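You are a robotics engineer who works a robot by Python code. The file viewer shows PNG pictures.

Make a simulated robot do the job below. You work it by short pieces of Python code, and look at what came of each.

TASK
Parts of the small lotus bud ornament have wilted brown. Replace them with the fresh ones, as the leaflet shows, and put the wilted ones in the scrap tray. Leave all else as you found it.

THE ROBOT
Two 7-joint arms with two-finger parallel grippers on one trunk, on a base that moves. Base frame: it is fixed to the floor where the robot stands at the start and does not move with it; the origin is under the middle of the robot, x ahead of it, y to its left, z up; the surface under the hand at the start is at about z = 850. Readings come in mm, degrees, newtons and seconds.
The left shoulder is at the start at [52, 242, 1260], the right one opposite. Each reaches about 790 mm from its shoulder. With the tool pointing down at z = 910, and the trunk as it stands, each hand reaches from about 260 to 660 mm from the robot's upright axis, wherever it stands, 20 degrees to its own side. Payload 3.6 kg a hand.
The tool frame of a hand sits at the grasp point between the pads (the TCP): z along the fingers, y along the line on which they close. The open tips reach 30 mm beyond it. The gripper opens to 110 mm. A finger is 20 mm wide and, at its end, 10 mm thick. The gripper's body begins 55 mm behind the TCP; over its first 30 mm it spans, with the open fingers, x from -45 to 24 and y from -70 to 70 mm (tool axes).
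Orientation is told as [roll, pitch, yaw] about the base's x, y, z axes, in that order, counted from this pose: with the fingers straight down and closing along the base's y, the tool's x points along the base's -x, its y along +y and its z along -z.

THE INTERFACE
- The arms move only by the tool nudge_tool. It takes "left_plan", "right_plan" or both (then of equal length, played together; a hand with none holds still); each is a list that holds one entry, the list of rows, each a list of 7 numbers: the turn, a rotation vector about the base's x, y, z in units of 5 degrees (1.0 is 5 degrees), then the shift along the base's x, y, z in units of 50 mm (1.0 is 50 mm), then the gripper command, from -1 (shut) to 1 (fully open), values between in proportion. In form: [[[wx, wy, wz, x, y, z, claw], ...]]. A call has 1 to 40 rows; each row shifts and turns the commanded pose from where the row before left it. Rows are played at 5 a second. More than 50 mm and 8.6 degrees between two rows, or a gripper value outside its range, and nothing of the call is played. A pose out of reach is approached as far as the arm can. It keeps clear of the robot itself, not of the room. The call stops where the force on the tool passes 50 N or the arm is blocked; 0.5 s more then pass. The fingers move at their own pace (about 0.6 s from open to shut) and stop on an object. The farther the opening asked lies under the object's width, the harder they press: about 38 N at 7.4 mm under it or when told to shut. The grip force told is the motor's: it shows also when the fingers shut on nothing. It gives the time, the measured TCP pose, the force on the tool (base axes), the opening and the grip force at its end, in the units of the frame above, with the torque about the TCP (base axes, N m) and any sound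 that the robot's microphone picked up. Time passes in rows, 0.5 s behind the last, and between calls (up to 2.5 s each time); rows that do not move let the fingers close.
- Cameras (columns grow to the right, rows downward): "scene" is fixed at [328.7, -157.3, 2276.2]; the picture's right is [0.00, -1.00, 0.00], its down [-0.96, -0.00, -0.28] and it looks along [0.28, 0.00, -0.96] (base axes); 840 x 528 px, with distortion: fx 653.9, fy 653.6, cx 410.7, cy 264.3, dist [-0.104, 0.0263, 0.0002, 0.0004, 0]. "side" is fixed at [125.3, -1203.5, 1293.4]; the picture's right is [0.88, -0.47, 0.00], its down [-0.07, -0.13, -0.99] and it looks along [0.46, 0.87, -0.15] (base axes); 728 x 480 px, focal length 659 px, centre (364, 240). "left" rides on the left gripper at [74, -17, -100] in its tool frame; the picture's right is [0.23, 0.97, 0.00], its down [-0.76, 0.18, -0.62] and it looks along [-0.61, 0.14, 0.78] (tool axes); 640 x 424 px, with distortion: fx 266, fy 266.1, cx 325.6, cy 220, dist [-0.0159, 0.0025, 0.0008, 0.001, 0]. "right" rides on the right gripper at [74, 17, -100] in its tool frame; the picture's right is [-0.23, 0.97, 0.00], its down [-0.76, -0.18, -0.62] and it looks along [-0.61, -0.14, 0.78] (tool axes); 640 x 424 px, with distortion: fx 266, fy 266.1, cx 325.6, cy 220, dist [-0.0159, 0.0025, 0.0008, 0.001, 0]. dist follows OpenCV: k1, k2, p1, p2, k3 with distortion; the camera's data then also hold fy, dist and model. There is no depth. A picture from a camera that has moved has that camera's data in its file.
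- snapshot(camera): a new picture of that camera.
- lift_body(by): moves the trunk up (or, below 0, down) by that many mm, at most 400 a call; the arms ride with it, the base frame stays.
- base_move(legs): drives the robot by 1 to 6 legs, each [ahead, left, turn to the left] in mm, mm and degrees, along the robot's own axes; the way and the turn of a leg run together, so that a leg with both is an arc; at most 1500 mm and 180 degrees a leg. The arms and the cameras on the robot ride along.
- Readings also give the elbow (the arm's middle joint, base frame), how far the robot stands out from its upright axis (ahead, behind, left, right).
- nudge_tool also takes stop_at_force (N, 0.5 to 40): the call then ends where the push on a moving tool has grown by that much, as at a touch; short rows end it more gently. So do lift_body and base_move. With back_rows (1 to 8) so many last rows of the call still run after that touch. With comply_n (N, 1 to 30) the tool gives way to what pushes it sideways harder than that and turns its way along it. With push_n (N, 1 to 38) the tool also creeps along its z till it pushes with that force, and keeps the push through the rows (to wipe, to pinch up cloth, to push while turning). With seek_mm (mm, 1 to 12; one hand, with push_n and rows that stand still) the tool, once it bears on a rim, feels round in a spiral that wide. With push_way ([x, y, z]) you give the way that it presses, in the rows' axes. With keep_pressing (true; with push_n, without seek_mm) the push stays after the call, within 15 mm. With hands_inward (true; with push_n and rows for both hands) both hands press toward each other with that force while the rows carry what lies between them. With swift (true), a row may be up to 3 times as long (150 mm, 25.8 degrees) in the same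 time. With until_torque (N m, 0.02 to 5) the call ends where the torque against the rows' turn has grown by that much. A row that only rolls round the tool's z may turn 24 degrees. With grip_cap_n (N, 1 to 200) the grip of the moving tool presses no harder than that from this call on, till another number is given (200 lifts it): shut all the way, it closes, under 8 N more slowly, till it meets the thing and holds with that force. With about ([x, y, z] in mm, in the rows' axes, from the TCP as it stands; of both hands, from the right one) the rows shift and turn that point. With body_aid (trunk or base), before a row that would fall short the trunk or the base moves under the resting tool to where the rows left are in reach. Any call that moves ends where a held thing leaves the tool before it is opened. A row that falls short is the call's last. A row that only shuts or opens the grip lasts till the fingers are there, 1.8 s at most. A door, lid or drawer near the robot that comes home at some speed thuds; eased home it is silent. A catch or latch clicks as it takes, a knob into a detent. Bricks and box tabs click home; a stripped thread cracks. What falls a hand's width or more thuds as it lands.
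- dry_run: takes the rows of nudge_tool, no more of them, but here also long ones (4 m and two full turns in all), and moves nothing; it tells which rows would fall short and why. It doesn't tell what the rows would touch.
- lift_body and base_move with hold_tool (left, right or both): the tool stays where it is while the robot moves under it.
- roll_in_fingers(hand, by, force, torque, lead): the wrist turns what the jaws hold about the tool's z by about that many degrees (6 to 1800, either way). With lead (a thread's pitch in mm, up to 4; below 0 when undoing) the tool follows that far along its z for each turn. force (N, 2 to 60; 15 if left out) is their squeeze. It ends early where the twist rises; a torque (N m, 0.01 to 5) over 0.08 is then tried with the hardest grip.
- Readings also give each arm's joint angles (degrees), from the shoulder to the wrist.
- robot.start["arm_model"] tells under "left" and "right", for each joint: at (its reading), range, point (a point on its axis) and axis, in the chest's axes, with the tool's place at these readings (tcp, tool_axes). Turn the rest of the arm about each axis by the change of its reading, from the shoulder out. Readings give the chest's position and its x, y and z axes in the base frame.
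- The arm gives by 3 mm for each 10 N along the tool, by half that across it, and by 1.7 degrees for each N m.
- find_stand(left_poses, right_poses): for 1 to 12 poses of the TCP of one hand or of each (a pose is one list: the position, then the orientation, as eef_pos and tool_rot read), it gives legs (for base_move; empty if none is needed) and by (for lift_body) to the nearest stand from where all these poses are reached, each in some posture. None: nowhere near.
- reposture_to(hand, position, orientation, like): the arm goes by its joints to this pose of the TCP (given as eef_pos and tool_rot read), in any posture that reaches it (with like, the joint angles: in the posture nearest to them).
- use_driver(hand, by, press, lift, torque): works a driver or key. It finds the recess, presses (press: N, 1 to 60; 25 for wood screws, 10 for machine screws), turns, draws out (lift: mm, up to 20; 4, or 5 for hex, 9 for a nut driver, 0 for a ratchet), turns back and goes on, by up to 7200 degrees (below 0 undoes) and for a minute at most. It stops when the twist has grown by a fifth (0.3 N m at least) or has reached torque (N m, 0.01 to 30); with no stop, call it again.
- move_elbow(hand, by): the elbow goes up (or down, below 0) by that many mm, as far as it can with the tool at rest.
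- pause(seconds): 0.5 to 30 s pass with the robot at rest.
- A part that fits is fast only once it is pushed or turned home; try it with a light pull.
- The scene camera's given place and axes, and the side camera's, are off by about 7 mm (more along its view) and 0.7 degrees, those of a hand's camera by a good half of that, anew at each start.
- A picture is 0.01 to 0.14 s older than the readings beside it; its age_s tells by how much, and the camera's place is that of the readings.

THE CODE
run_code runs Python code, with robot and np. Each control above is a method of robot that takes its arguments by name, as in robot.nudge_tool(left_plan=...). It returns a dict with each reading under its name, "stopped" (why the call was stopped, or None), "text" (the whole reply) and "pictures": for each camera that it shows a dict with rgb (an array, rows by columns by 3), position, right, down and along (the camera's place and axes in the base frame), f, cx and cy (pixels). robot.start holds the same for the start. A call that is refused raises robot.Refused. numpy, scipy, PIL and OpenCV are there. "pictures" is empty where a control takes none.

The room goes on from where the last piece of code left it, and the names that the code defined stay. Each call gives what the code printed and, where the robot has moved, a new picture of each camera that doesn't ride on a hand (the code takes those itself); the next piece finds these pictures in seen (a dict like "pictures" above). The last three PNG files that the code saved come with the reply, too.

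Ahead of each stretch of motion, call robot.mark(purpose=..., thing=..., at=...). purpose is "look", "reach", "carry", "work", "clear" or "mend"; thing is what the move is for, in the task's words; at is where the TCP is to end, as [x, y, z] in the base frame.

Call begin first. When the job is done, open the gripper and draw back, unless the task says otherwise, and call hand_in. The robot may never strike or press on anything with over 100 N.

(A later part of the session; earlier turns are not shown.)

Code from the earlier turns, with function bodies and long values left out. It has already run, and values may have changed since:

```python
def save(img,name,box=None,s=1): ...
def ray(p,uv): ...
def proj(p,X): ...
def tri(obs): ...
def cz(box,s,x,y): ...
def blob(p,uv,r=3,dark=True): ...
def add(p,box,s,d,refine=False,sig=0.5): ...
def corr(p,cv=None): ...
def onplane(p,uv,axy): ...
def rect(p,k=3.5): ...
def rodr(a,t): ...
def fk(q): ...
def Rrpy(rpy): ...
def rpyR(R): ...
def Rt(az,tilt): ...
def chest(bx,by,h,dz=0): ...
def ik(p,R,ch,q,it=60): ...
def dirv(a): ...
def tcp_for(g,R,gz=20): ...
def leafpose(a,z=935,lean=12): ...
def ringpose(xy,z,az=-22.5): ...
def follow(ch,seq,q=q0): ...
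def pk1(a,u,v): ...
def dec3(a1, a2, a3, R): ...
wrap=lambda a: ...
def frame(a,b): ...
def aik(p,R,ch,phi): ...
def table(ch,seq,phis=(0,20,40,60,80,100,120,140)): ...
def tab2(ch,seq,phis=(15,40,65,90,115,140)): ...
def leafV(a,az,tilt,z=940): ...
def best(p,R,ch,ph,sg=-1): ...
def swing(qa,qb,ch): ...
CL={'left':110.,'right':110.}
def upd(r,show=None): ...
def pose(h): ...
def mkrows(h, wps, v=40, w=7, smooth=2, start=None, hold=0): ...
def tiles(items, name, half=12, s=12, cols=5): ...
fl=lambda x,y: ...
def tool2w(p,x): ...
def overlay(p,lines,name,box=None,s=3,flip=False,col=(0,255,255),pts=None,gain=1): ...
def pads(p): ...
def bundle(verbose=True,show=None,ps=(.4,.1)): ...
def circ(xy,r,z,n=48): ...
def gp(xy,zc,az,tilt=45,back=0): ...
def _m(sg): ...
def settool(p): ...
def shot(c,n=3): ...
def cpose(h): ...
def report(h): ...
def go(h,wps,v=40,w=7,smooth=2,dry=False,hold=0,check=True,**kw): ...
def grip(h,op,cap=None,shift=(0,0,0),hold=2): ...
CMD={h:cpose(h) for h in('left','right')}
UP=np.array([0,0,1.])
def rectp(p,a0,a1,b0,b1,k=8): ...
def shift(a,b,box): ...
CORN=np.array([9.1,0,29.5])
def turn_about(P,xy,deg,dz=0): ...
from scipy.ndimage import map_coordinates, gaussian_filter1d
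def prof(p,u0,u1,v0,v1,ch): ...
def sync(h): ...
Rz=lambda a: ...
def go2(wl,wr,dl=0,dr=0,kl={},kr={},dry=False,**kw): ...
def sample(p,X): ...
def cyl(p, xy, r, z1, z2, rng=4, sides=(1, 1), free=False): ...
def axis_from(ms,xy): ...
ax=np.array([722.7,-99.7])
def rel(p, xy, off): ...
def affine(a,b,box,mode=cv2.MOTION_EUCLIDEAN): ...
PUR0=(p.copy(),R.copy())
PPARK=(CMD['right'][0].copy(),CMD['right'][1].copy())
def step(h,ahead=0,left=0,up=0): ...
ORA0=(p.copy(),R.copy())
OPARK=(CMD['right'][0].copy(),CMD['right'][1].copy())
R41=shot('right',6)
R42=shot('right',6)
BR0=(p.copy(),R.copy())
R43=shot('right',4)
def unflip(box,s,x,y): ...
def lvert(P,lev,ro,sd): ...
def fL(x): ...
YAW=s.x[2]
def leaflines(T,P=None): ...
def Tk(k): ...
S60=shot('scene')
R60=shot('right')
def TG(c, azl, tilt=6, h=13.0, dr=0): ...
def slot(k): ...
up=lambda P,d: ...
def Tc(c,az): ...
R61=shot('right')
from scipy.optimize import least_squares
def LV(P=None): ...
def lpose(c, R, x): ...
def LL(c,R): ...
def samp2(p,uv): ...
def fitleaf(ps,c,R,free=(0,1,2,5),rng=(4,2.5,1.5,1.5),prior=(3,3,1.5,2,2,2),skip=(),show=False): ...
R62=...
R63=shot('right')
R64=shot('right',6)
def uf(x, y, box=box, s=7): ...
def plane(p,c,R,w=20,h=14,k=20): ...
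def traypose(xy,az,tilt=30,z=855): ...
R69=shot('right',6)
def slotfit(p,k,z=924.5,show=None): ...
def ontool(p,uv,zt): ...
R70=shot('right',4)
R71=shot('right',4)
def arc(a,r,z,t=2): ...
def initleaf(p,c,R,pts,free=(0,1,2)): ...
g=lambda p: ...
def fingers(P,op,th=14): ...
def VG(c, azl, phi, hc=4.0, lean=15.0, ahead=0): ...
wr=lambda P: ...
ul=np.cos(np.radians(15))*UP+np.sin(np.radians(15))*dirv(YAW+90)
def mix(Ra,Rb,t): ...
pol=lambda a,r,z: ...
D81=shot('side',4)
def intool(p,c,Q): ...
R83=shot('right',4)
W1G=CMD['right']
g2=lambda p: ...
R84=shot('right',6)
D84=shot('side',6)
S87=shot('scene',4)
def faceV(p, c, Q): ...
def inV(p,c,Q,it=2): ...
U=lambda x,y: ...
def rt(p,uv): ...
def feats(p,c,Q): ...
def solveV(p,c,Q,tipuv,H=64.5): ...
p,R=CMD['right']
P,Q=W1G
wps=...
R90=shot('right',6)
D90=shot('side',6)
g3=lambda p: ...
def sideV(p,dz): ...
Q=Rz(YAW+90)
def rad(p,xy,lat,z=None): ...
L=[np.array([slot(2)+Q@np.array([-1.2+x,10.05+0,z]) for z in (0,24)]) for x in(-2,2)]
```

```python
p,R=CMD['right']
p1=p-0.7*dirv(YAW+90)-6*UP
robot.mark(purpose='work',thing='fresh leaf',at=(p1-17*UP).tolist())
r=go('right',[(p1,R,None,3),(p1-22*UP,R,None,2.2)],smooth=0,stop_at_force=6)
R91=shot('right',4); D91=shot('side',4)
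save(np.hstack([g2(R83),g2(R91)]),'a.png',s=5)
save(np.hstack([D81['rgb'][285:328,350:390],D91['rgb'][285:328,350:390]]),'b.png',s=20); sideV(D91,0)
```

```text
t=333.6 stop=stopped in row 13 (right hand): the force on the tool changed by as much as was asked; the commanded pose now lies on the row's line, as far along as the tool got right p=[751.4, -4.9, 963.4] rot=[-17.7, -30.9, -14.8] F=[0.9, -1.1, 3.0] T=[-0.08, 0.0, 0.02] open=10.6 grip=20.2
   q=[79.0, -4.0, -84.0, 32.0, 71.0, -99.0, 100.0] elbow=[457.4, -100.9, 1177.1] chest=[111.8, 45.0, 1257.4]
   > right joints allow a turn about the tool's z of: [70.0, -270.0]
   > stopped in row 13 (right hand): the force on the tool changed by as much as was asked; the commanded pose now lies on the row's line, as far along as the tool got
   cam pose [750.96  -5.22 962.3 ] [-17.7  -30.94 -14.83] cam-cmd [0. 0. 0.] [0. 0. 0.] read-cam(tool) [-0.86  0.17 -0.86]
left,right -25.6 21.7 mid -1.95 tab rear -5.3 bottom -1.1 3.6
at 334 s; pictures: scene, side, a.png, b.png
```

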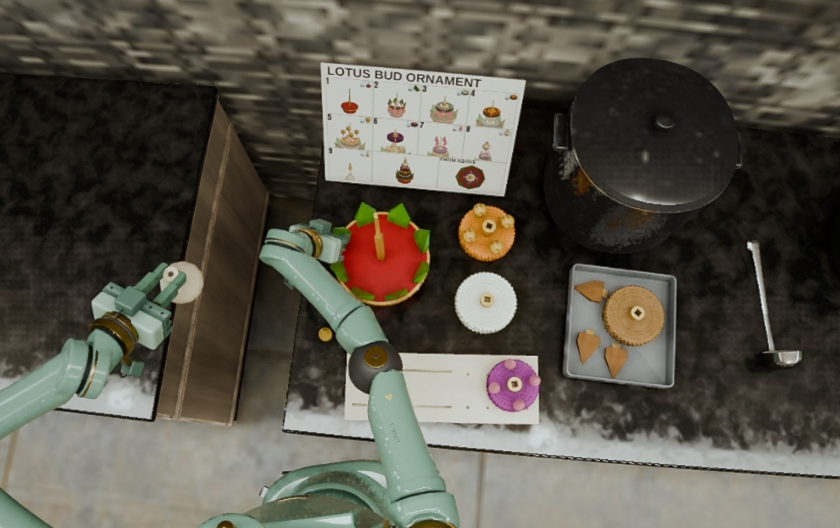

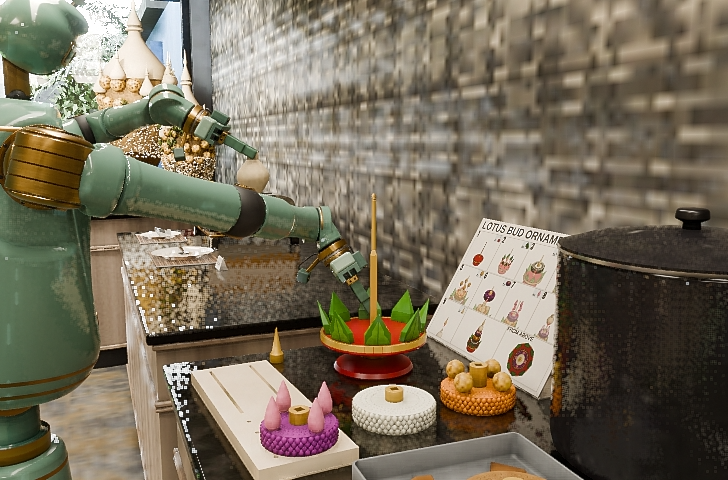

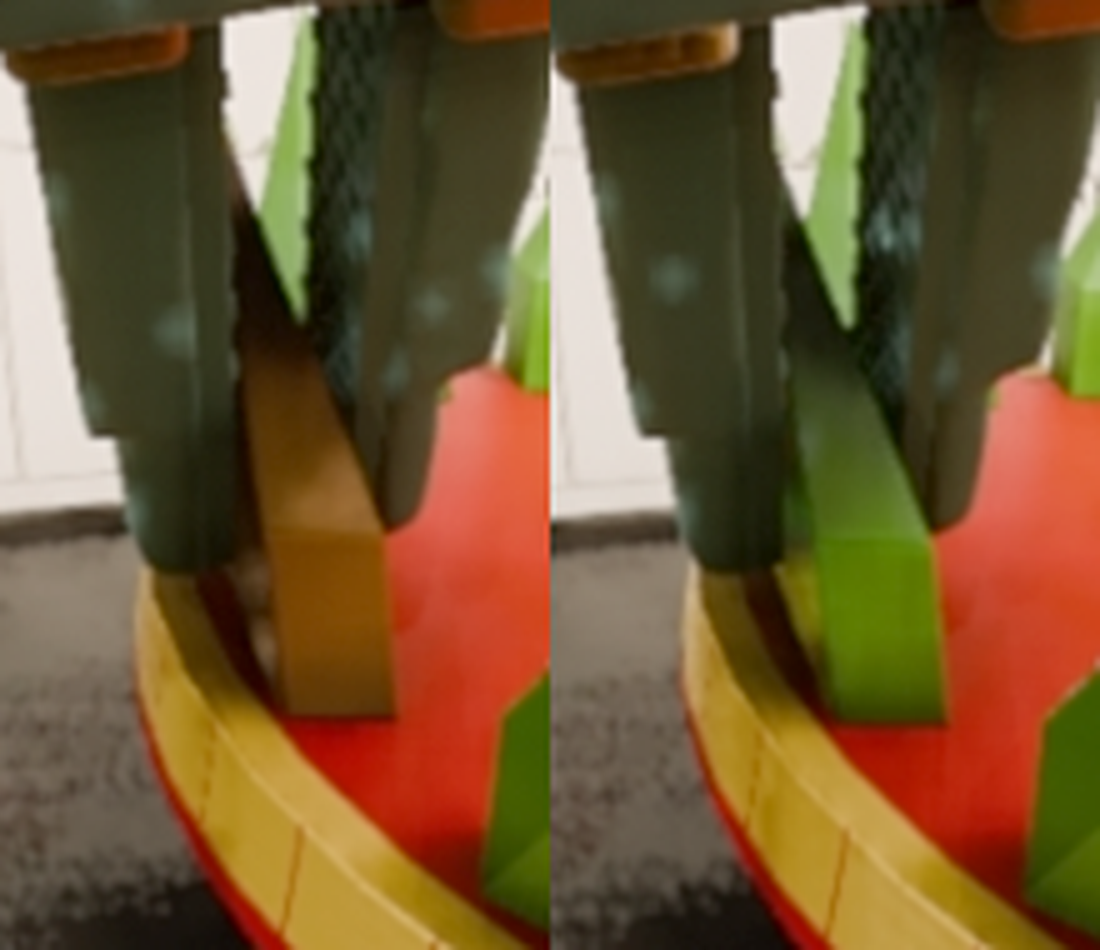

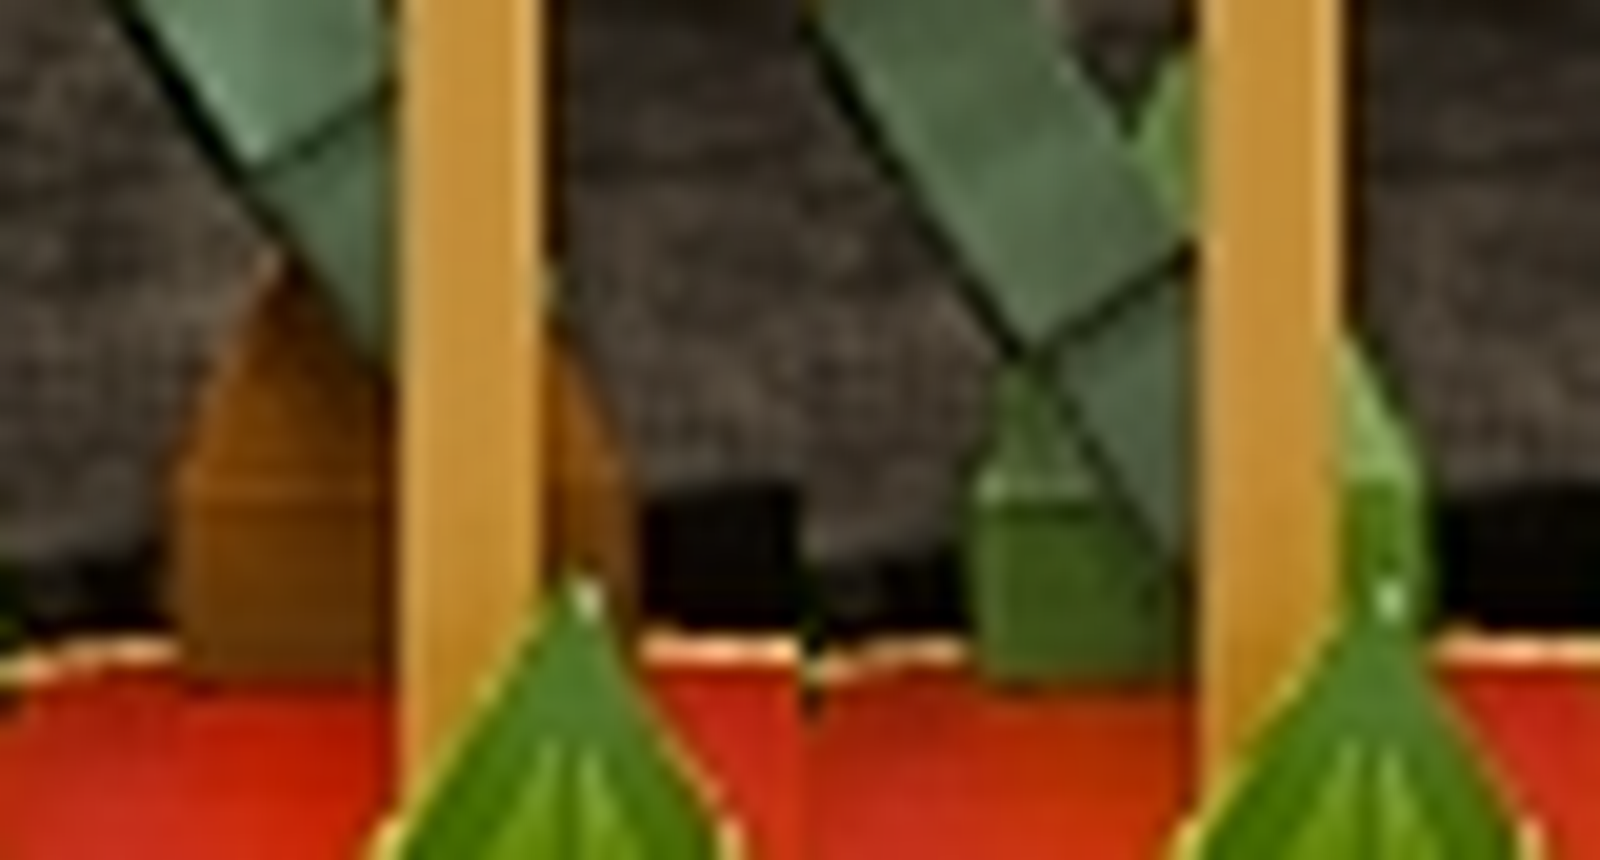

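```python
WH=np.array([635.3,-328.9,899.0])
Sn=shot('scene',8); Dn=shot('side',8)
ims=[]
for p_ in (R61,R64,R69,R70,Sn,Dn):
    ims.append(plane(p_,WH,Rz(180),w=20,h=20,k=10))
save(np.vstack([np.hstack(ims[:3]),np.hstack(ims[3:])]),'a.png')
save(R64['rgb'][::-1,::-1],'b.png',(470,100,570,190),10)
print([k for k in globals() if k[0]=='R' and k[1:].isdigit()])
```

```text
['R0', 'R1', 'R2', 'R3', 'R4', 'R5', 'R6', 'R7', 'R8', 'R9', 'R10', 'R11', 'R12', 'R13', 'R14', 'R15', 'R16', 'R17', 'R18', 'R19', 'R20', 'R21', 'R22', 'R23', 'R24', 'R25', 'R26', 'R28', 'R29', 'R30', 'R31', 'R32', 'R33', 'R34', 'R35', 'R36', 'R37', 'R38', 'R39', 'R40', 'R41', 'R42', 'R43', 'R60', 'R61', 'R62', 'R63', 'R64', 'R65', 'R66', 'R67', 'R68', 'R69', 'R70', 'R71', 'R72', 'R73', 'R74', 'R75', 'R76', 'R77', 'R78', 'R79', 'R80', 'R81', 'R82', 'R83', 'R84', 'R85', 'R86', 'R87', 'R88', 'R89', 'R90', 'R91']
at 334 s; pictures: a.png, b.png
```

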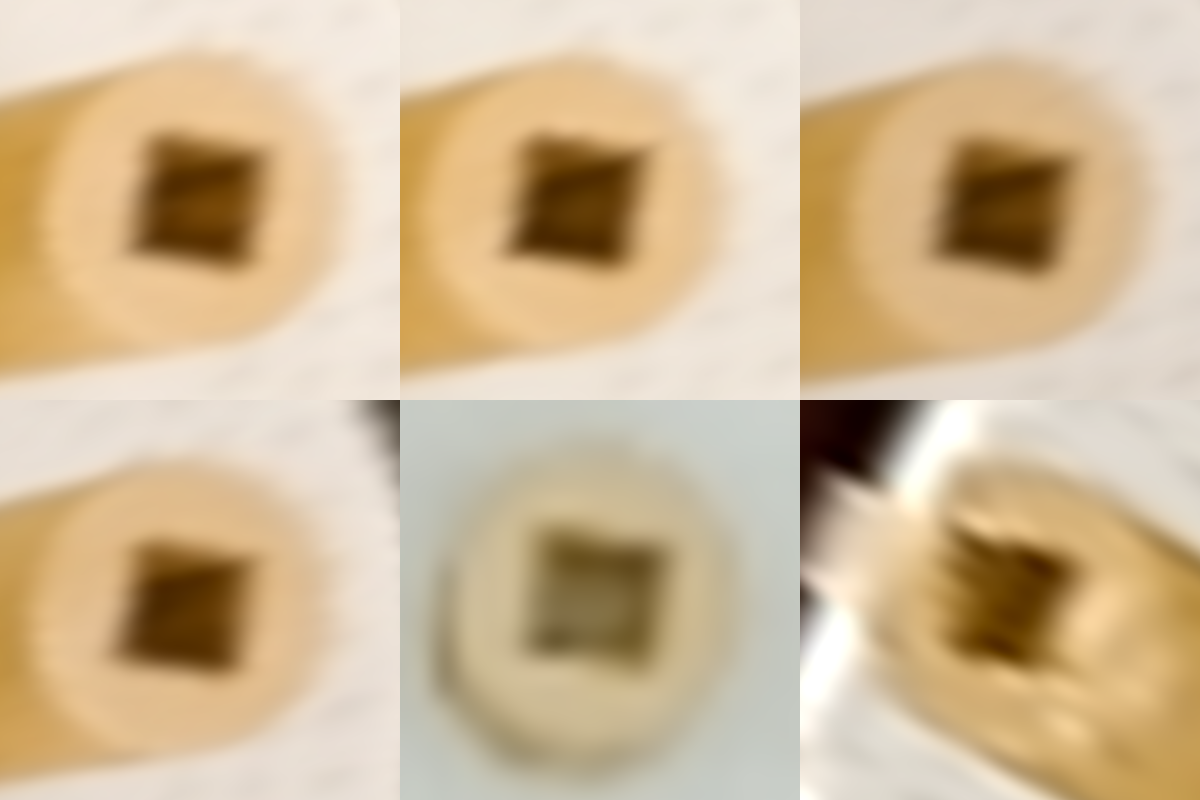

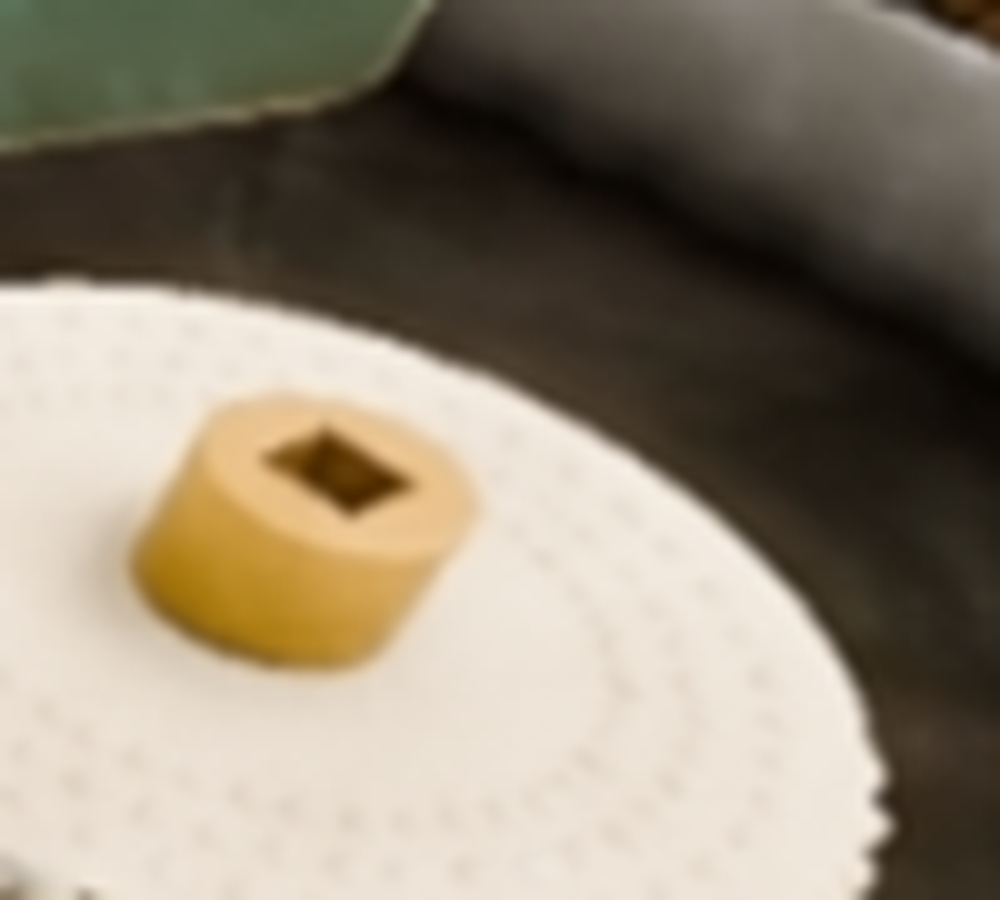

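```python
def sqfit(p,c,y0,half=6.1,rng=2.5):
    from scipy.optimize import minimize
    t=np.linspace(-4.2,4.2,15); mm=np.linalg.norm(corr(p)['position']-c)/p['f']; e=max(0.5,0.6*mm)
    def sc(x):
        s=0
        for k in range(4):
            n=dirv(x[2]+90*k); m=dirv(x[2]+90*k+90); X=c+np.r_[x[:2],0]+t[:,None]*m
            I=sample(p,np.stack([X+(x[3]+e)*n,X+(x[3]-e)*n])).sum(-1); s+=np.sqrt(np.clip(I[0]-I[1],1,None)).mean()
        return -s
    best=min(([dx,dy,y0,half] for dx in np.arange(-rng,rng+.1,1.25) for dy in np.arange(-rng,rng+.1,1.25)),key=sc)
    r_=minimize(sc,best,method='Nelder-Mead',options=dict(xatol=0.02,fatol=0.005,initial_simplex=np.array(best)+np.vstack([np.zeros(4),np.diag([.4,.4,2,.3])])))
    print('  centre',np.round(c[:2]+r_.x[:2],1),'yaw',round(r_.x[2],1),'half',round(r_.x[3],2),'score',round(-r_.fun,1)); return r_.x
for n_,p_ in (('R61',R61),('R62',R62),('R63',R63),('R64',R64),('R69',R69),('R70',R70),('R71',R71),('Sn',Sn),('S60',S60),('S87',S87)):
    print(n_,end=''); sqfit(p_,WH,-9.5)
for n_,p_ in (('Sn',Sn),('S60',S60),('S87',S87)):
    print('orange',end=''); sqfit(p_,np.array([799,-335,915.5]),-23.5,rng=3.75)
    print('purple',end=''); sqfit(p_,np.array([453,-378,920]),10,rng=3.75)
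print(BR0[0],rpyR(BR0[1]), 'grip rel', BR0[1].T@(np.r_[ax,956]-BR0[0]), (BR0[0]+BR0[1]@CORN))
print(ORA0[0],OPARK[0],PUR0[0],PPARK[0])
```

```text
R61  centre [ 635.1 -328.8] yaw -10.0 half 5.86 score 58.2
R62  centre [ 634.6 -328.4] yaw -9.5 half 5.88 score 55.1
R63  centre [ 635.1 -328.6] yaw -10.4 half 5.95 score 57.0
R64  centre [ 635.  -326.7] yaw -9.5 half 5.85 score 60.3
R69  centre [ 634.5 -329.3] yaw -11.5 half 5.91 score 56.2
R70  centre [ 634.3 -327.6] yaw -9.4 half 5.86 score 56.3
R71  centre [ 634.2 -326.8] yaw -10.2 half 5.87 score 56.5
Sn  centre [ 635.3 -328.5] yaw -9.1 half 6.25 score 57.3
S60  centre [ 635.3 -328.5] yaw -8.9 half 6.24 score 57.2
S87  centre [ 635.3 -328.5] yaw -9.0 half 6.25 score 57.3
orange  centre [ 797.8 -335.4] yaw -21.4 half 5.99 score 68.0
purple  centre [ 451.3 -377.9] yaw 9.1 half 6.23 score 63.6
orange  centre [ 797.8 -335.4] yaw -21.4 half 5.99 score 67.6
purple  centre [ 451.3 -377.9] yaw 9.0 half 6.24 score 63.1
orange  centre [ 797.8 -335.4] yaw -21.4 half 5.98 score 68.0
purple  centre [ 451.3 -377.9] yaw 9.0 half 6.21 score 63.9
[710.04 -93.65 985.29] [  0.  -45.  -23.5] grip rel [10.8  -0.5  30.63] [723.27 -99.4  958.  ]
[ 709.14  -93.7  1047.29] [ 786.4  -329.91  922.74] [ 710.03  -93.95 1098.09] [ 437.8  -379.73  930.53]
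at 334 s; pictures: none, as the robot has not moved
```

```python
WXY=np.array([635.0,-328.4]); WAZ=-9.4
GW=gp(WXY,883.4,WAZ)
box=(250,365,345,460)
for nm,uv,xy in (('far',(1,1),0),): pass
tipsD=[(283,381),(324,381.5),(272,396),(315.5,398)]
tipsS=[(494.5,388),(510,364),(519.5,405),(535.5,381)]
for a in tipsD:
    best=min(((tri([(corr(Dn),a),(corr(Sn),b)])) for b in tipsS),key=lambda t:t[1][0]); X=best[0]; print(np.round(X),best[1],'in tool',np.round(GW[1].T@(X-GW[0])))
sync('right'); p,R=CMD['right']
PREW=(GW[0]+np.array([0,0,0])-16*GW[1][:,2]+3*UP,GW[1])
wps=[(p+40*ul,R,21,18),(p+80*ul+np.array([-8,3,4]),R,24,28),(pol(115,118,1056),mix(R,GW[1],0.15),30,45),(pol(170,125,1058),mix(R,GW[1],0.45),38,48),(np.array([595,-255,1035]),mix(R,GW[1],0.85),42,45),(PREW[0]+np.array([-6,6,62]),GW[1],42,35),(PREW[0]+np.array([-8,1,18]),GW[1],42,25),(*PREW,42,12)]
CL['right']=21; go('right',wps,dry=True); CL['right']=0
print(GW[0],GW[0]+GW[1]@np.array([82,19,-110]))
```

```text
[ 443. -334.  947.] [2.5, 2.5] in tool [  98.  -37. -149.]
[ 492. -367.  948.] [3.6, 3.6] in tool [  59.  -62. -111.]
[ 408. -383.  948.] [2.3, 2.3] in tool [ 116.  -91. -168.]
[ 457. -418.  948.] [3.2, 3.2] in tool [  77. -118. -130.]
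DRY 20 every row is in reach
[ 620.77 -326.04  910.69] [ 489.93 -285.13  930.49]
at 334 s; pictures: scene, side
```

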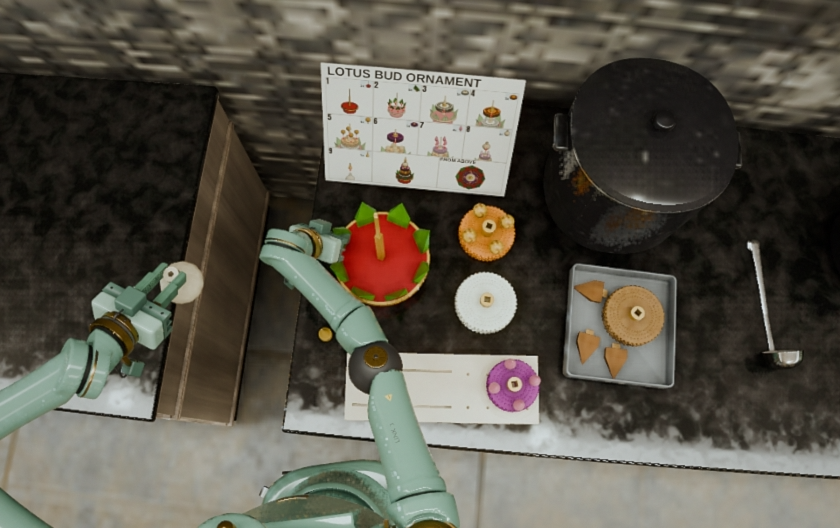

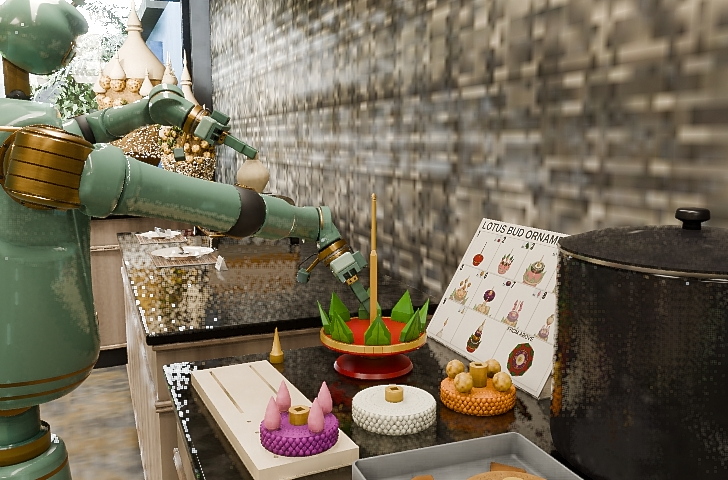

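```python
robot.mark(purpose='clear',thing='fresh leaf',at=(p+80*ul).tolist())
grip('right',21,hold=0)
robot.mark(purpose='reach',thing='fresh white ring',at=GW[0].tolist())
r=go('right',wps)
R92=shot('right',6); S92=shot('scene',4); D92=shot('side',4)
o=cyl(R92,WXY,15,884,896); print(o, rel(R92,WXY,o))
overlay(R92,[circ(WXY,15,z) for z in (881.4,899)]+[circ(WXY,64,881.4)]+pads(R92),'a.png',(200,90,450,260),5,flip=True)
overlay(S92,[l for k in range(8) for l in leaflines(Tk(k))],'b.png',(320,190,445,315),8)
```

```text
t=334.2 stop=None right p=[751.5, -3.2, 961.2] rot=[-17.8, -30.8, -14.8] F=[-0.7, -0.9, 0.2] T=[0.0, -0.03, 0.01] open=20.7 grip=0.1
   q=[79.0, -4.0, -84.0, 32.0, 71.0, -99.0, 100.0] elbow=[453.2, -104.2, 1172.6] chest=[112.0, 45.1, 1257.5]
   > right joints allow a turn about the tool's z of: [70.0, -270.0]
   cam pose [751.42  -5.36 961.99] [-17.91 -30.85 -14.68] cam-cmd [ 0.24 -0.3  -0.86] [-0.16  0.11  0.03] read-cam(tool) [ 0.81  2.14 -0.23]
t=338.6 stop=None right p=[611.4, -324.4, 925.6] rot=[0.0, -44.9, -9.6] F=[0.5, -0.7, -0.1] T=[0.0, -0.01, 0.03] open=41.5 grip=0.2
   q=[49.0, 76.0, -76.0, 112.0, 33.0, -58.0, 101.0] elbow=[281.5, -473.8, 1188.9] chest=[112.5, 45.4, 1259.8]
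   > right joints allow a turn about the tool's z of: [80.0, -290.0]
   cam pose [ 610.91 -323.87  924.79] [  0.06 -44.91  -9.62] cam-cmd [ 1.3   0.33 -0.22] [ 0.06  0.08 -0.17] read-cam(tool) [-0.98 -0.44 -0.17]
(np.float64(0.9500000000003261), array([0.3 , 0.95]), np.float64(14.582517410443186)) (np.float64(10.25), np.float64(0.46), np.float64(897.5))
at 339 s; pictures: scene, side, a.png, b.png
```

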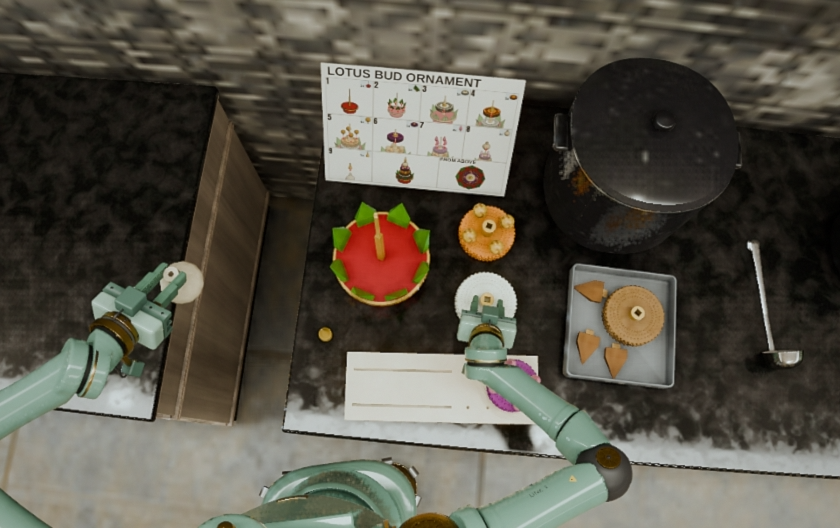

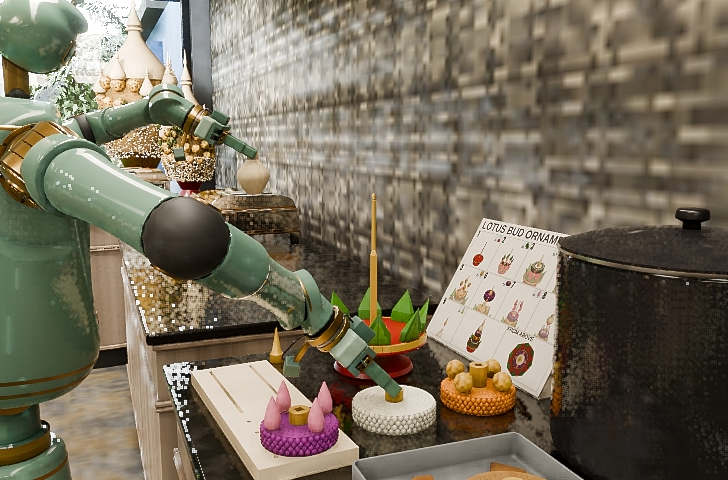

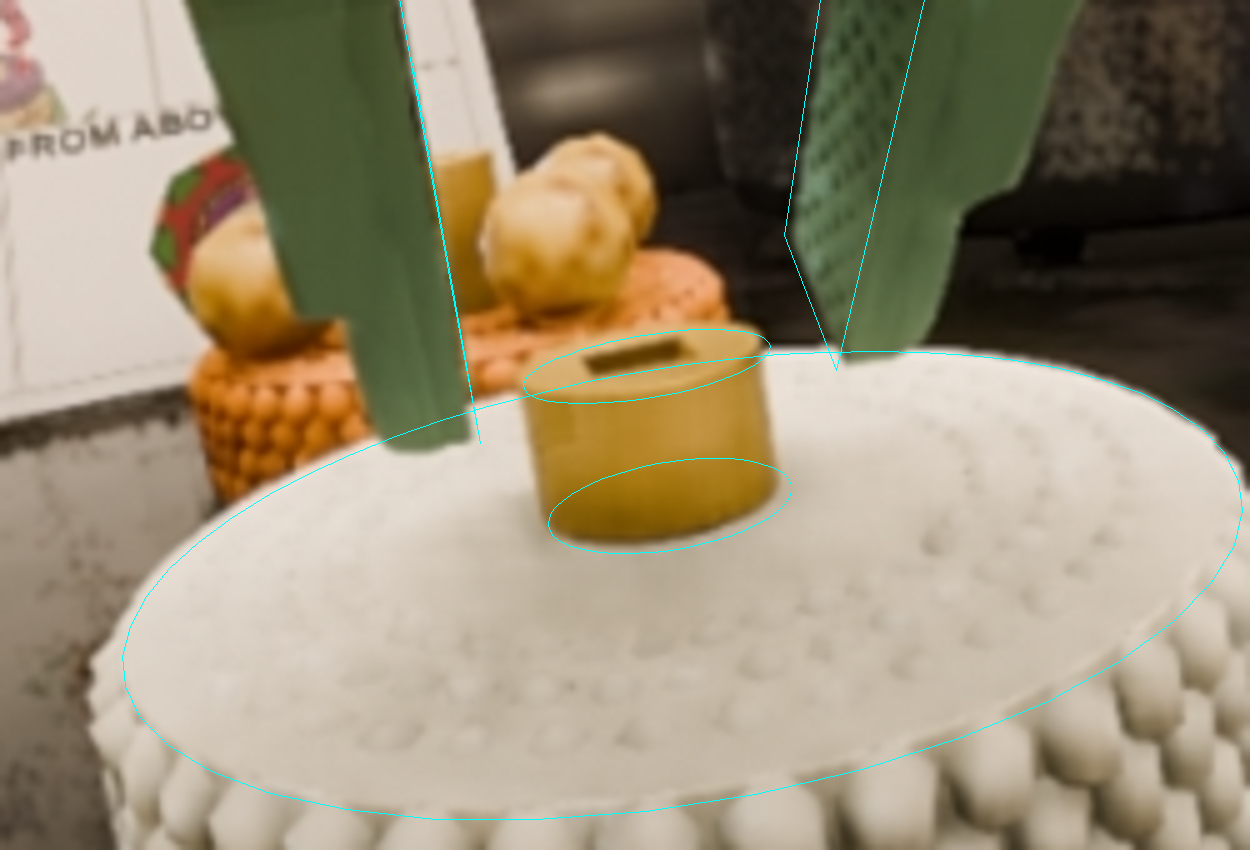

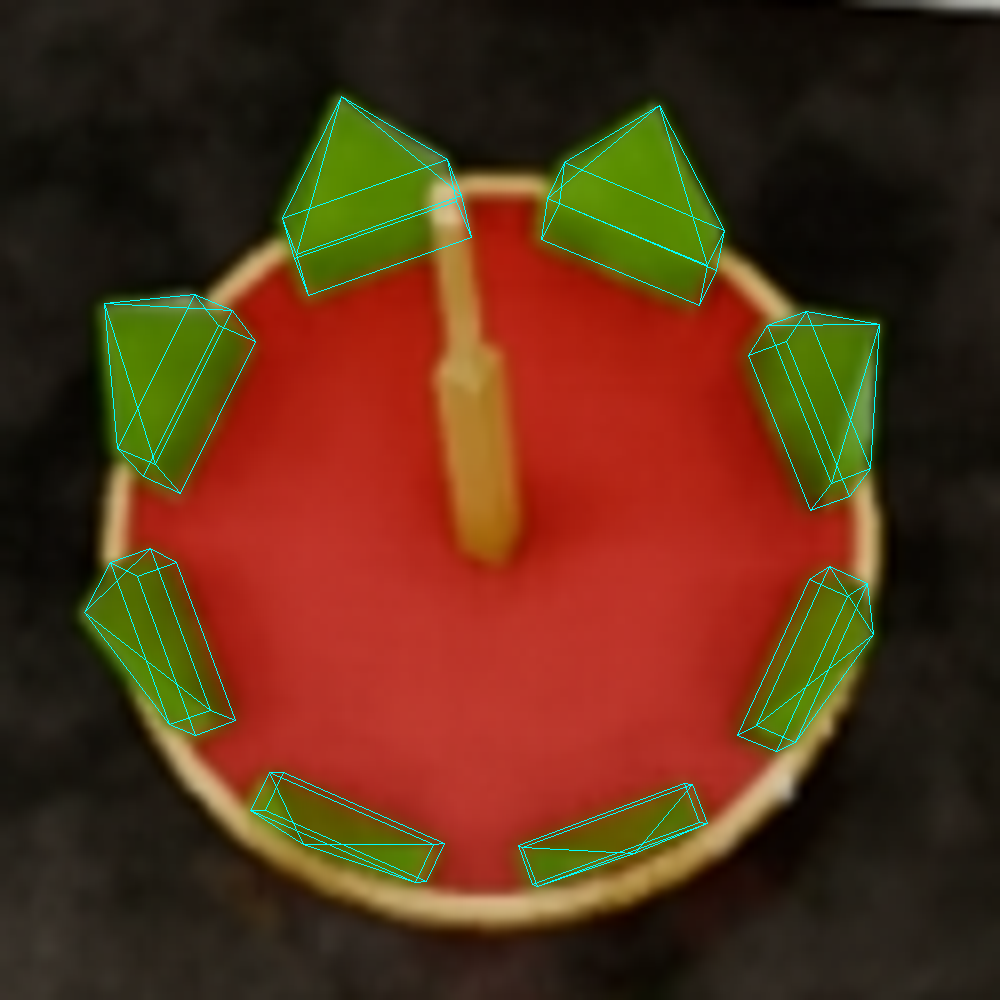

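```python
r=go('right',[(*step('right',10.5,0.5,-13.4),38)],v=6,smooth=0,stop_at_force=3)
R93=shot('right',6)
o=cyl(R93,WXY,15,884,896); print(o, rel(R93,WXY,o))
g4=lambda p:p['rgb'][::-1,::-1][170:410,170:470]
save(np.vstack([np.hstack([g4(R43),g4(R60)]),np.hstack([g4(R93),g4(R93)//2+g4(R43)//2])]),'a.png',s=2.6)
print(R43['tcp'],R43['open'],R42['tcp'],R42['open'],R41['tcp'],R41['open'])
```

```text
t=340.0 stop=None right p=[619.5, -325.6, 911.1] rot=[-0.1, -44.8, -9.6] F=[1.4, 1.0, 0.6] T=[0.01, 0.01, -0.01] open=37.9 grip=0.0
   q=[49.0, 73.0, -76.0, 108.0, 32.0, -56.0, 100.0] elbow=[287.8, -467.9, 1177.3] chest=[112.4, 45.3, 1259.8]
   > right joints allow a turn about the tool's z of: [80.0, -300.0]
   cam pose [ 621.15 -325.65  910.55] [ -0.01 -44.7   -9.55] cam-cmd [ 1.1  -0.23 -1.06] [ 0.04  0.29 -0.16] read-cam(tool) [ 0.78 -0.22 -1.54]
(np.float64(0.5000000000003197), array([0.31, 0.95]), np.float64(14.423394115993649)) (np.float64(-0.09), np.float64(0.09), np.float64(883.2))
[ 597.3  -645.7   914.57] 28.9 [710.53 -93.4  984.98] 28.9 [710.6  -93.81 984.86] 38.0
at 340 s; pictures: scene, side, a.png
```

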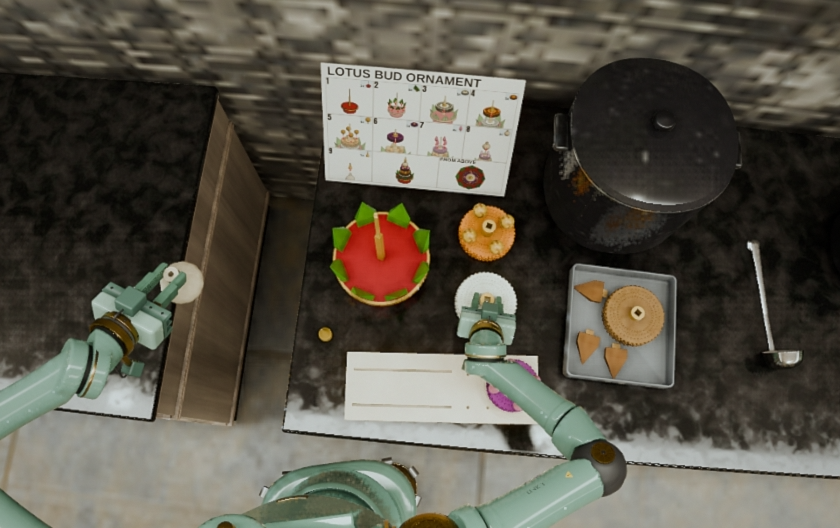

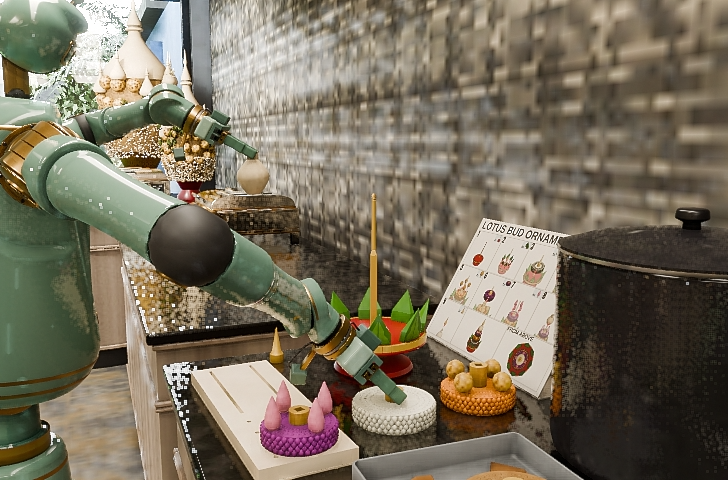

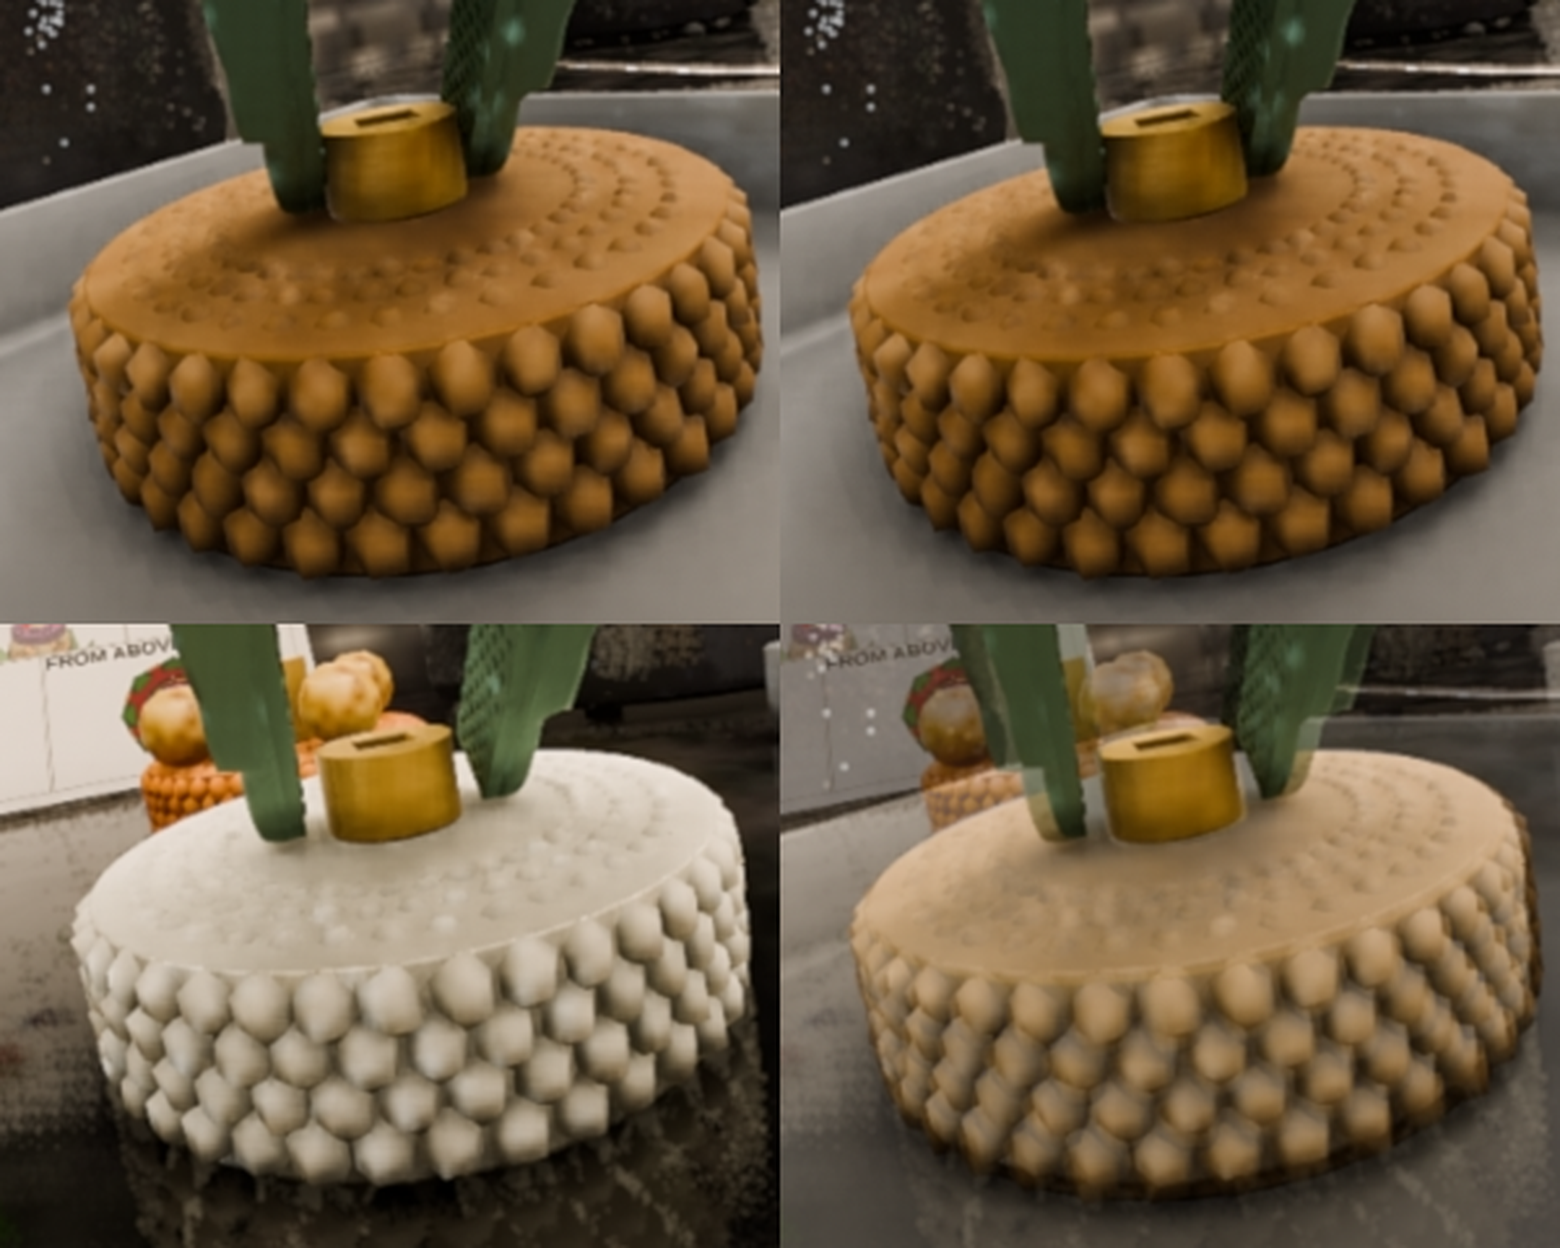

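```python
def ringfit(p,c,parts,az,rng=(3,1.5,1.2)):
    # parts: (radius,dz,a0,a1) arcs, angles from the tool's heading; fits the centre
    q=corr(p); x=np.zeros(3); c=np.array(c,float)
    for rg in rng:
        obs=[]
        for r_,dz,a0,a1 in parts:
            for a in np.arange(a0,a1,max(2,60/r_)):
                X=r_*dirv(az+a)+dz*UP; m=proj(q,c+x+X)[0]; t=proj(q,c+x+r_*dirv(az+a+0.5)+dz*UP)[0]-m; t/=np.linalg.norm(t); n=np.array([t[1],-t[0]])
                s=np.arange(-rg-1,rg+1,0.1); I=samp2(p,m+s[None,:,None]*n+np.array([-0.7,0,0.7])[:,None,None]*t).mean(0)
                G=np.linalg.norm(gaussian_filter1d(I,5,axis=0,order=1),axis=1)*10; G[:10]=0;G[-10:]=0; i=G.argmax()
                if G[i]>4 and 10<i<len(s)-11: obs.append((X,n,m+s[i]*n,min(1,G[i]/12)))
        X,N,M,W=[np.array([o[i] for o in obs]) for i in range(4)]
        sol=least_squares(lambda y: W*((proj(q,c+y+X)-M)*N).sum(1),x,loss='cauchy',f_scale=0.5); x=sol.x
    d=c+x-(p['tcp']+p['R']@CORN); print('  centre',np.round(c+x,1),'ahead,left,up',np.round(Rz(az).T@d,2),'n',len(obs),'med',round(np.median(abs(sol.fun)),2)); return c+x
parts=[(63.5,0,125,265),(63.5,0,-85,-35),(63.5,0,50,95),(14.6,0,120,240)]
cs={}
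for n_,p_,c0,az in (('41',R41,np.r_[ax,956],-23.5),('42',R42,np.r_[ax,956],-23.5),('43',R43,None,-42),('93',R93,np.r_[WXY,882],WAZ),('92',R92,np.r_[WXY,882],WAZ)):
    if c0 is None: c0=p_['tcp']+p_['R']@CORN-2*UP
    print(n_,end=''); cs[n_]=ringfit(p_,c0,parts,az,rng=(5,3,1.5,1.2))
overlay(R93,[circ(cs['93'][:2],r_,cs['93'][2]+dz) for r_,dz in((63.5,0),(14.6,0),(14.6,17.5))],'a.png',(170,60,470,230),5,flip=True)
overlay(R42,[circ(cs['42'][:2],r_,cs['42'][2]+dz) for r_,dz in((63.5,0),(14.6,0),(14.6,17.5))],'b.png',(170,60,470,230),5,flip=True,gain=1.4)
```

```text
41  centre [720.1 -98.1 956.7] ahead,left,up [-3.94 -0.13 -0.84] n 113 med 0.16
42  centre [720.6 -97.6 956.7] ahead,left,up [-3.43  0.15 -0.91] n 114 med 0.16
43  centre [ 606.1 -653.   886.1] ahead,left,up [-2.88  0.46 -1.13] n 125 med 0.2
93  centre [ 634.7 -327.9  882.1] ahead,left,up [-0.55  0.07 -1.05] n 118 med 0.21
92  centre [ 633.9 -327.2  882.8] ahead,left,up [  8.88   0.51 -14.66] n 124 med 0.2
at 340 s; pictures: a.png, b.png
```

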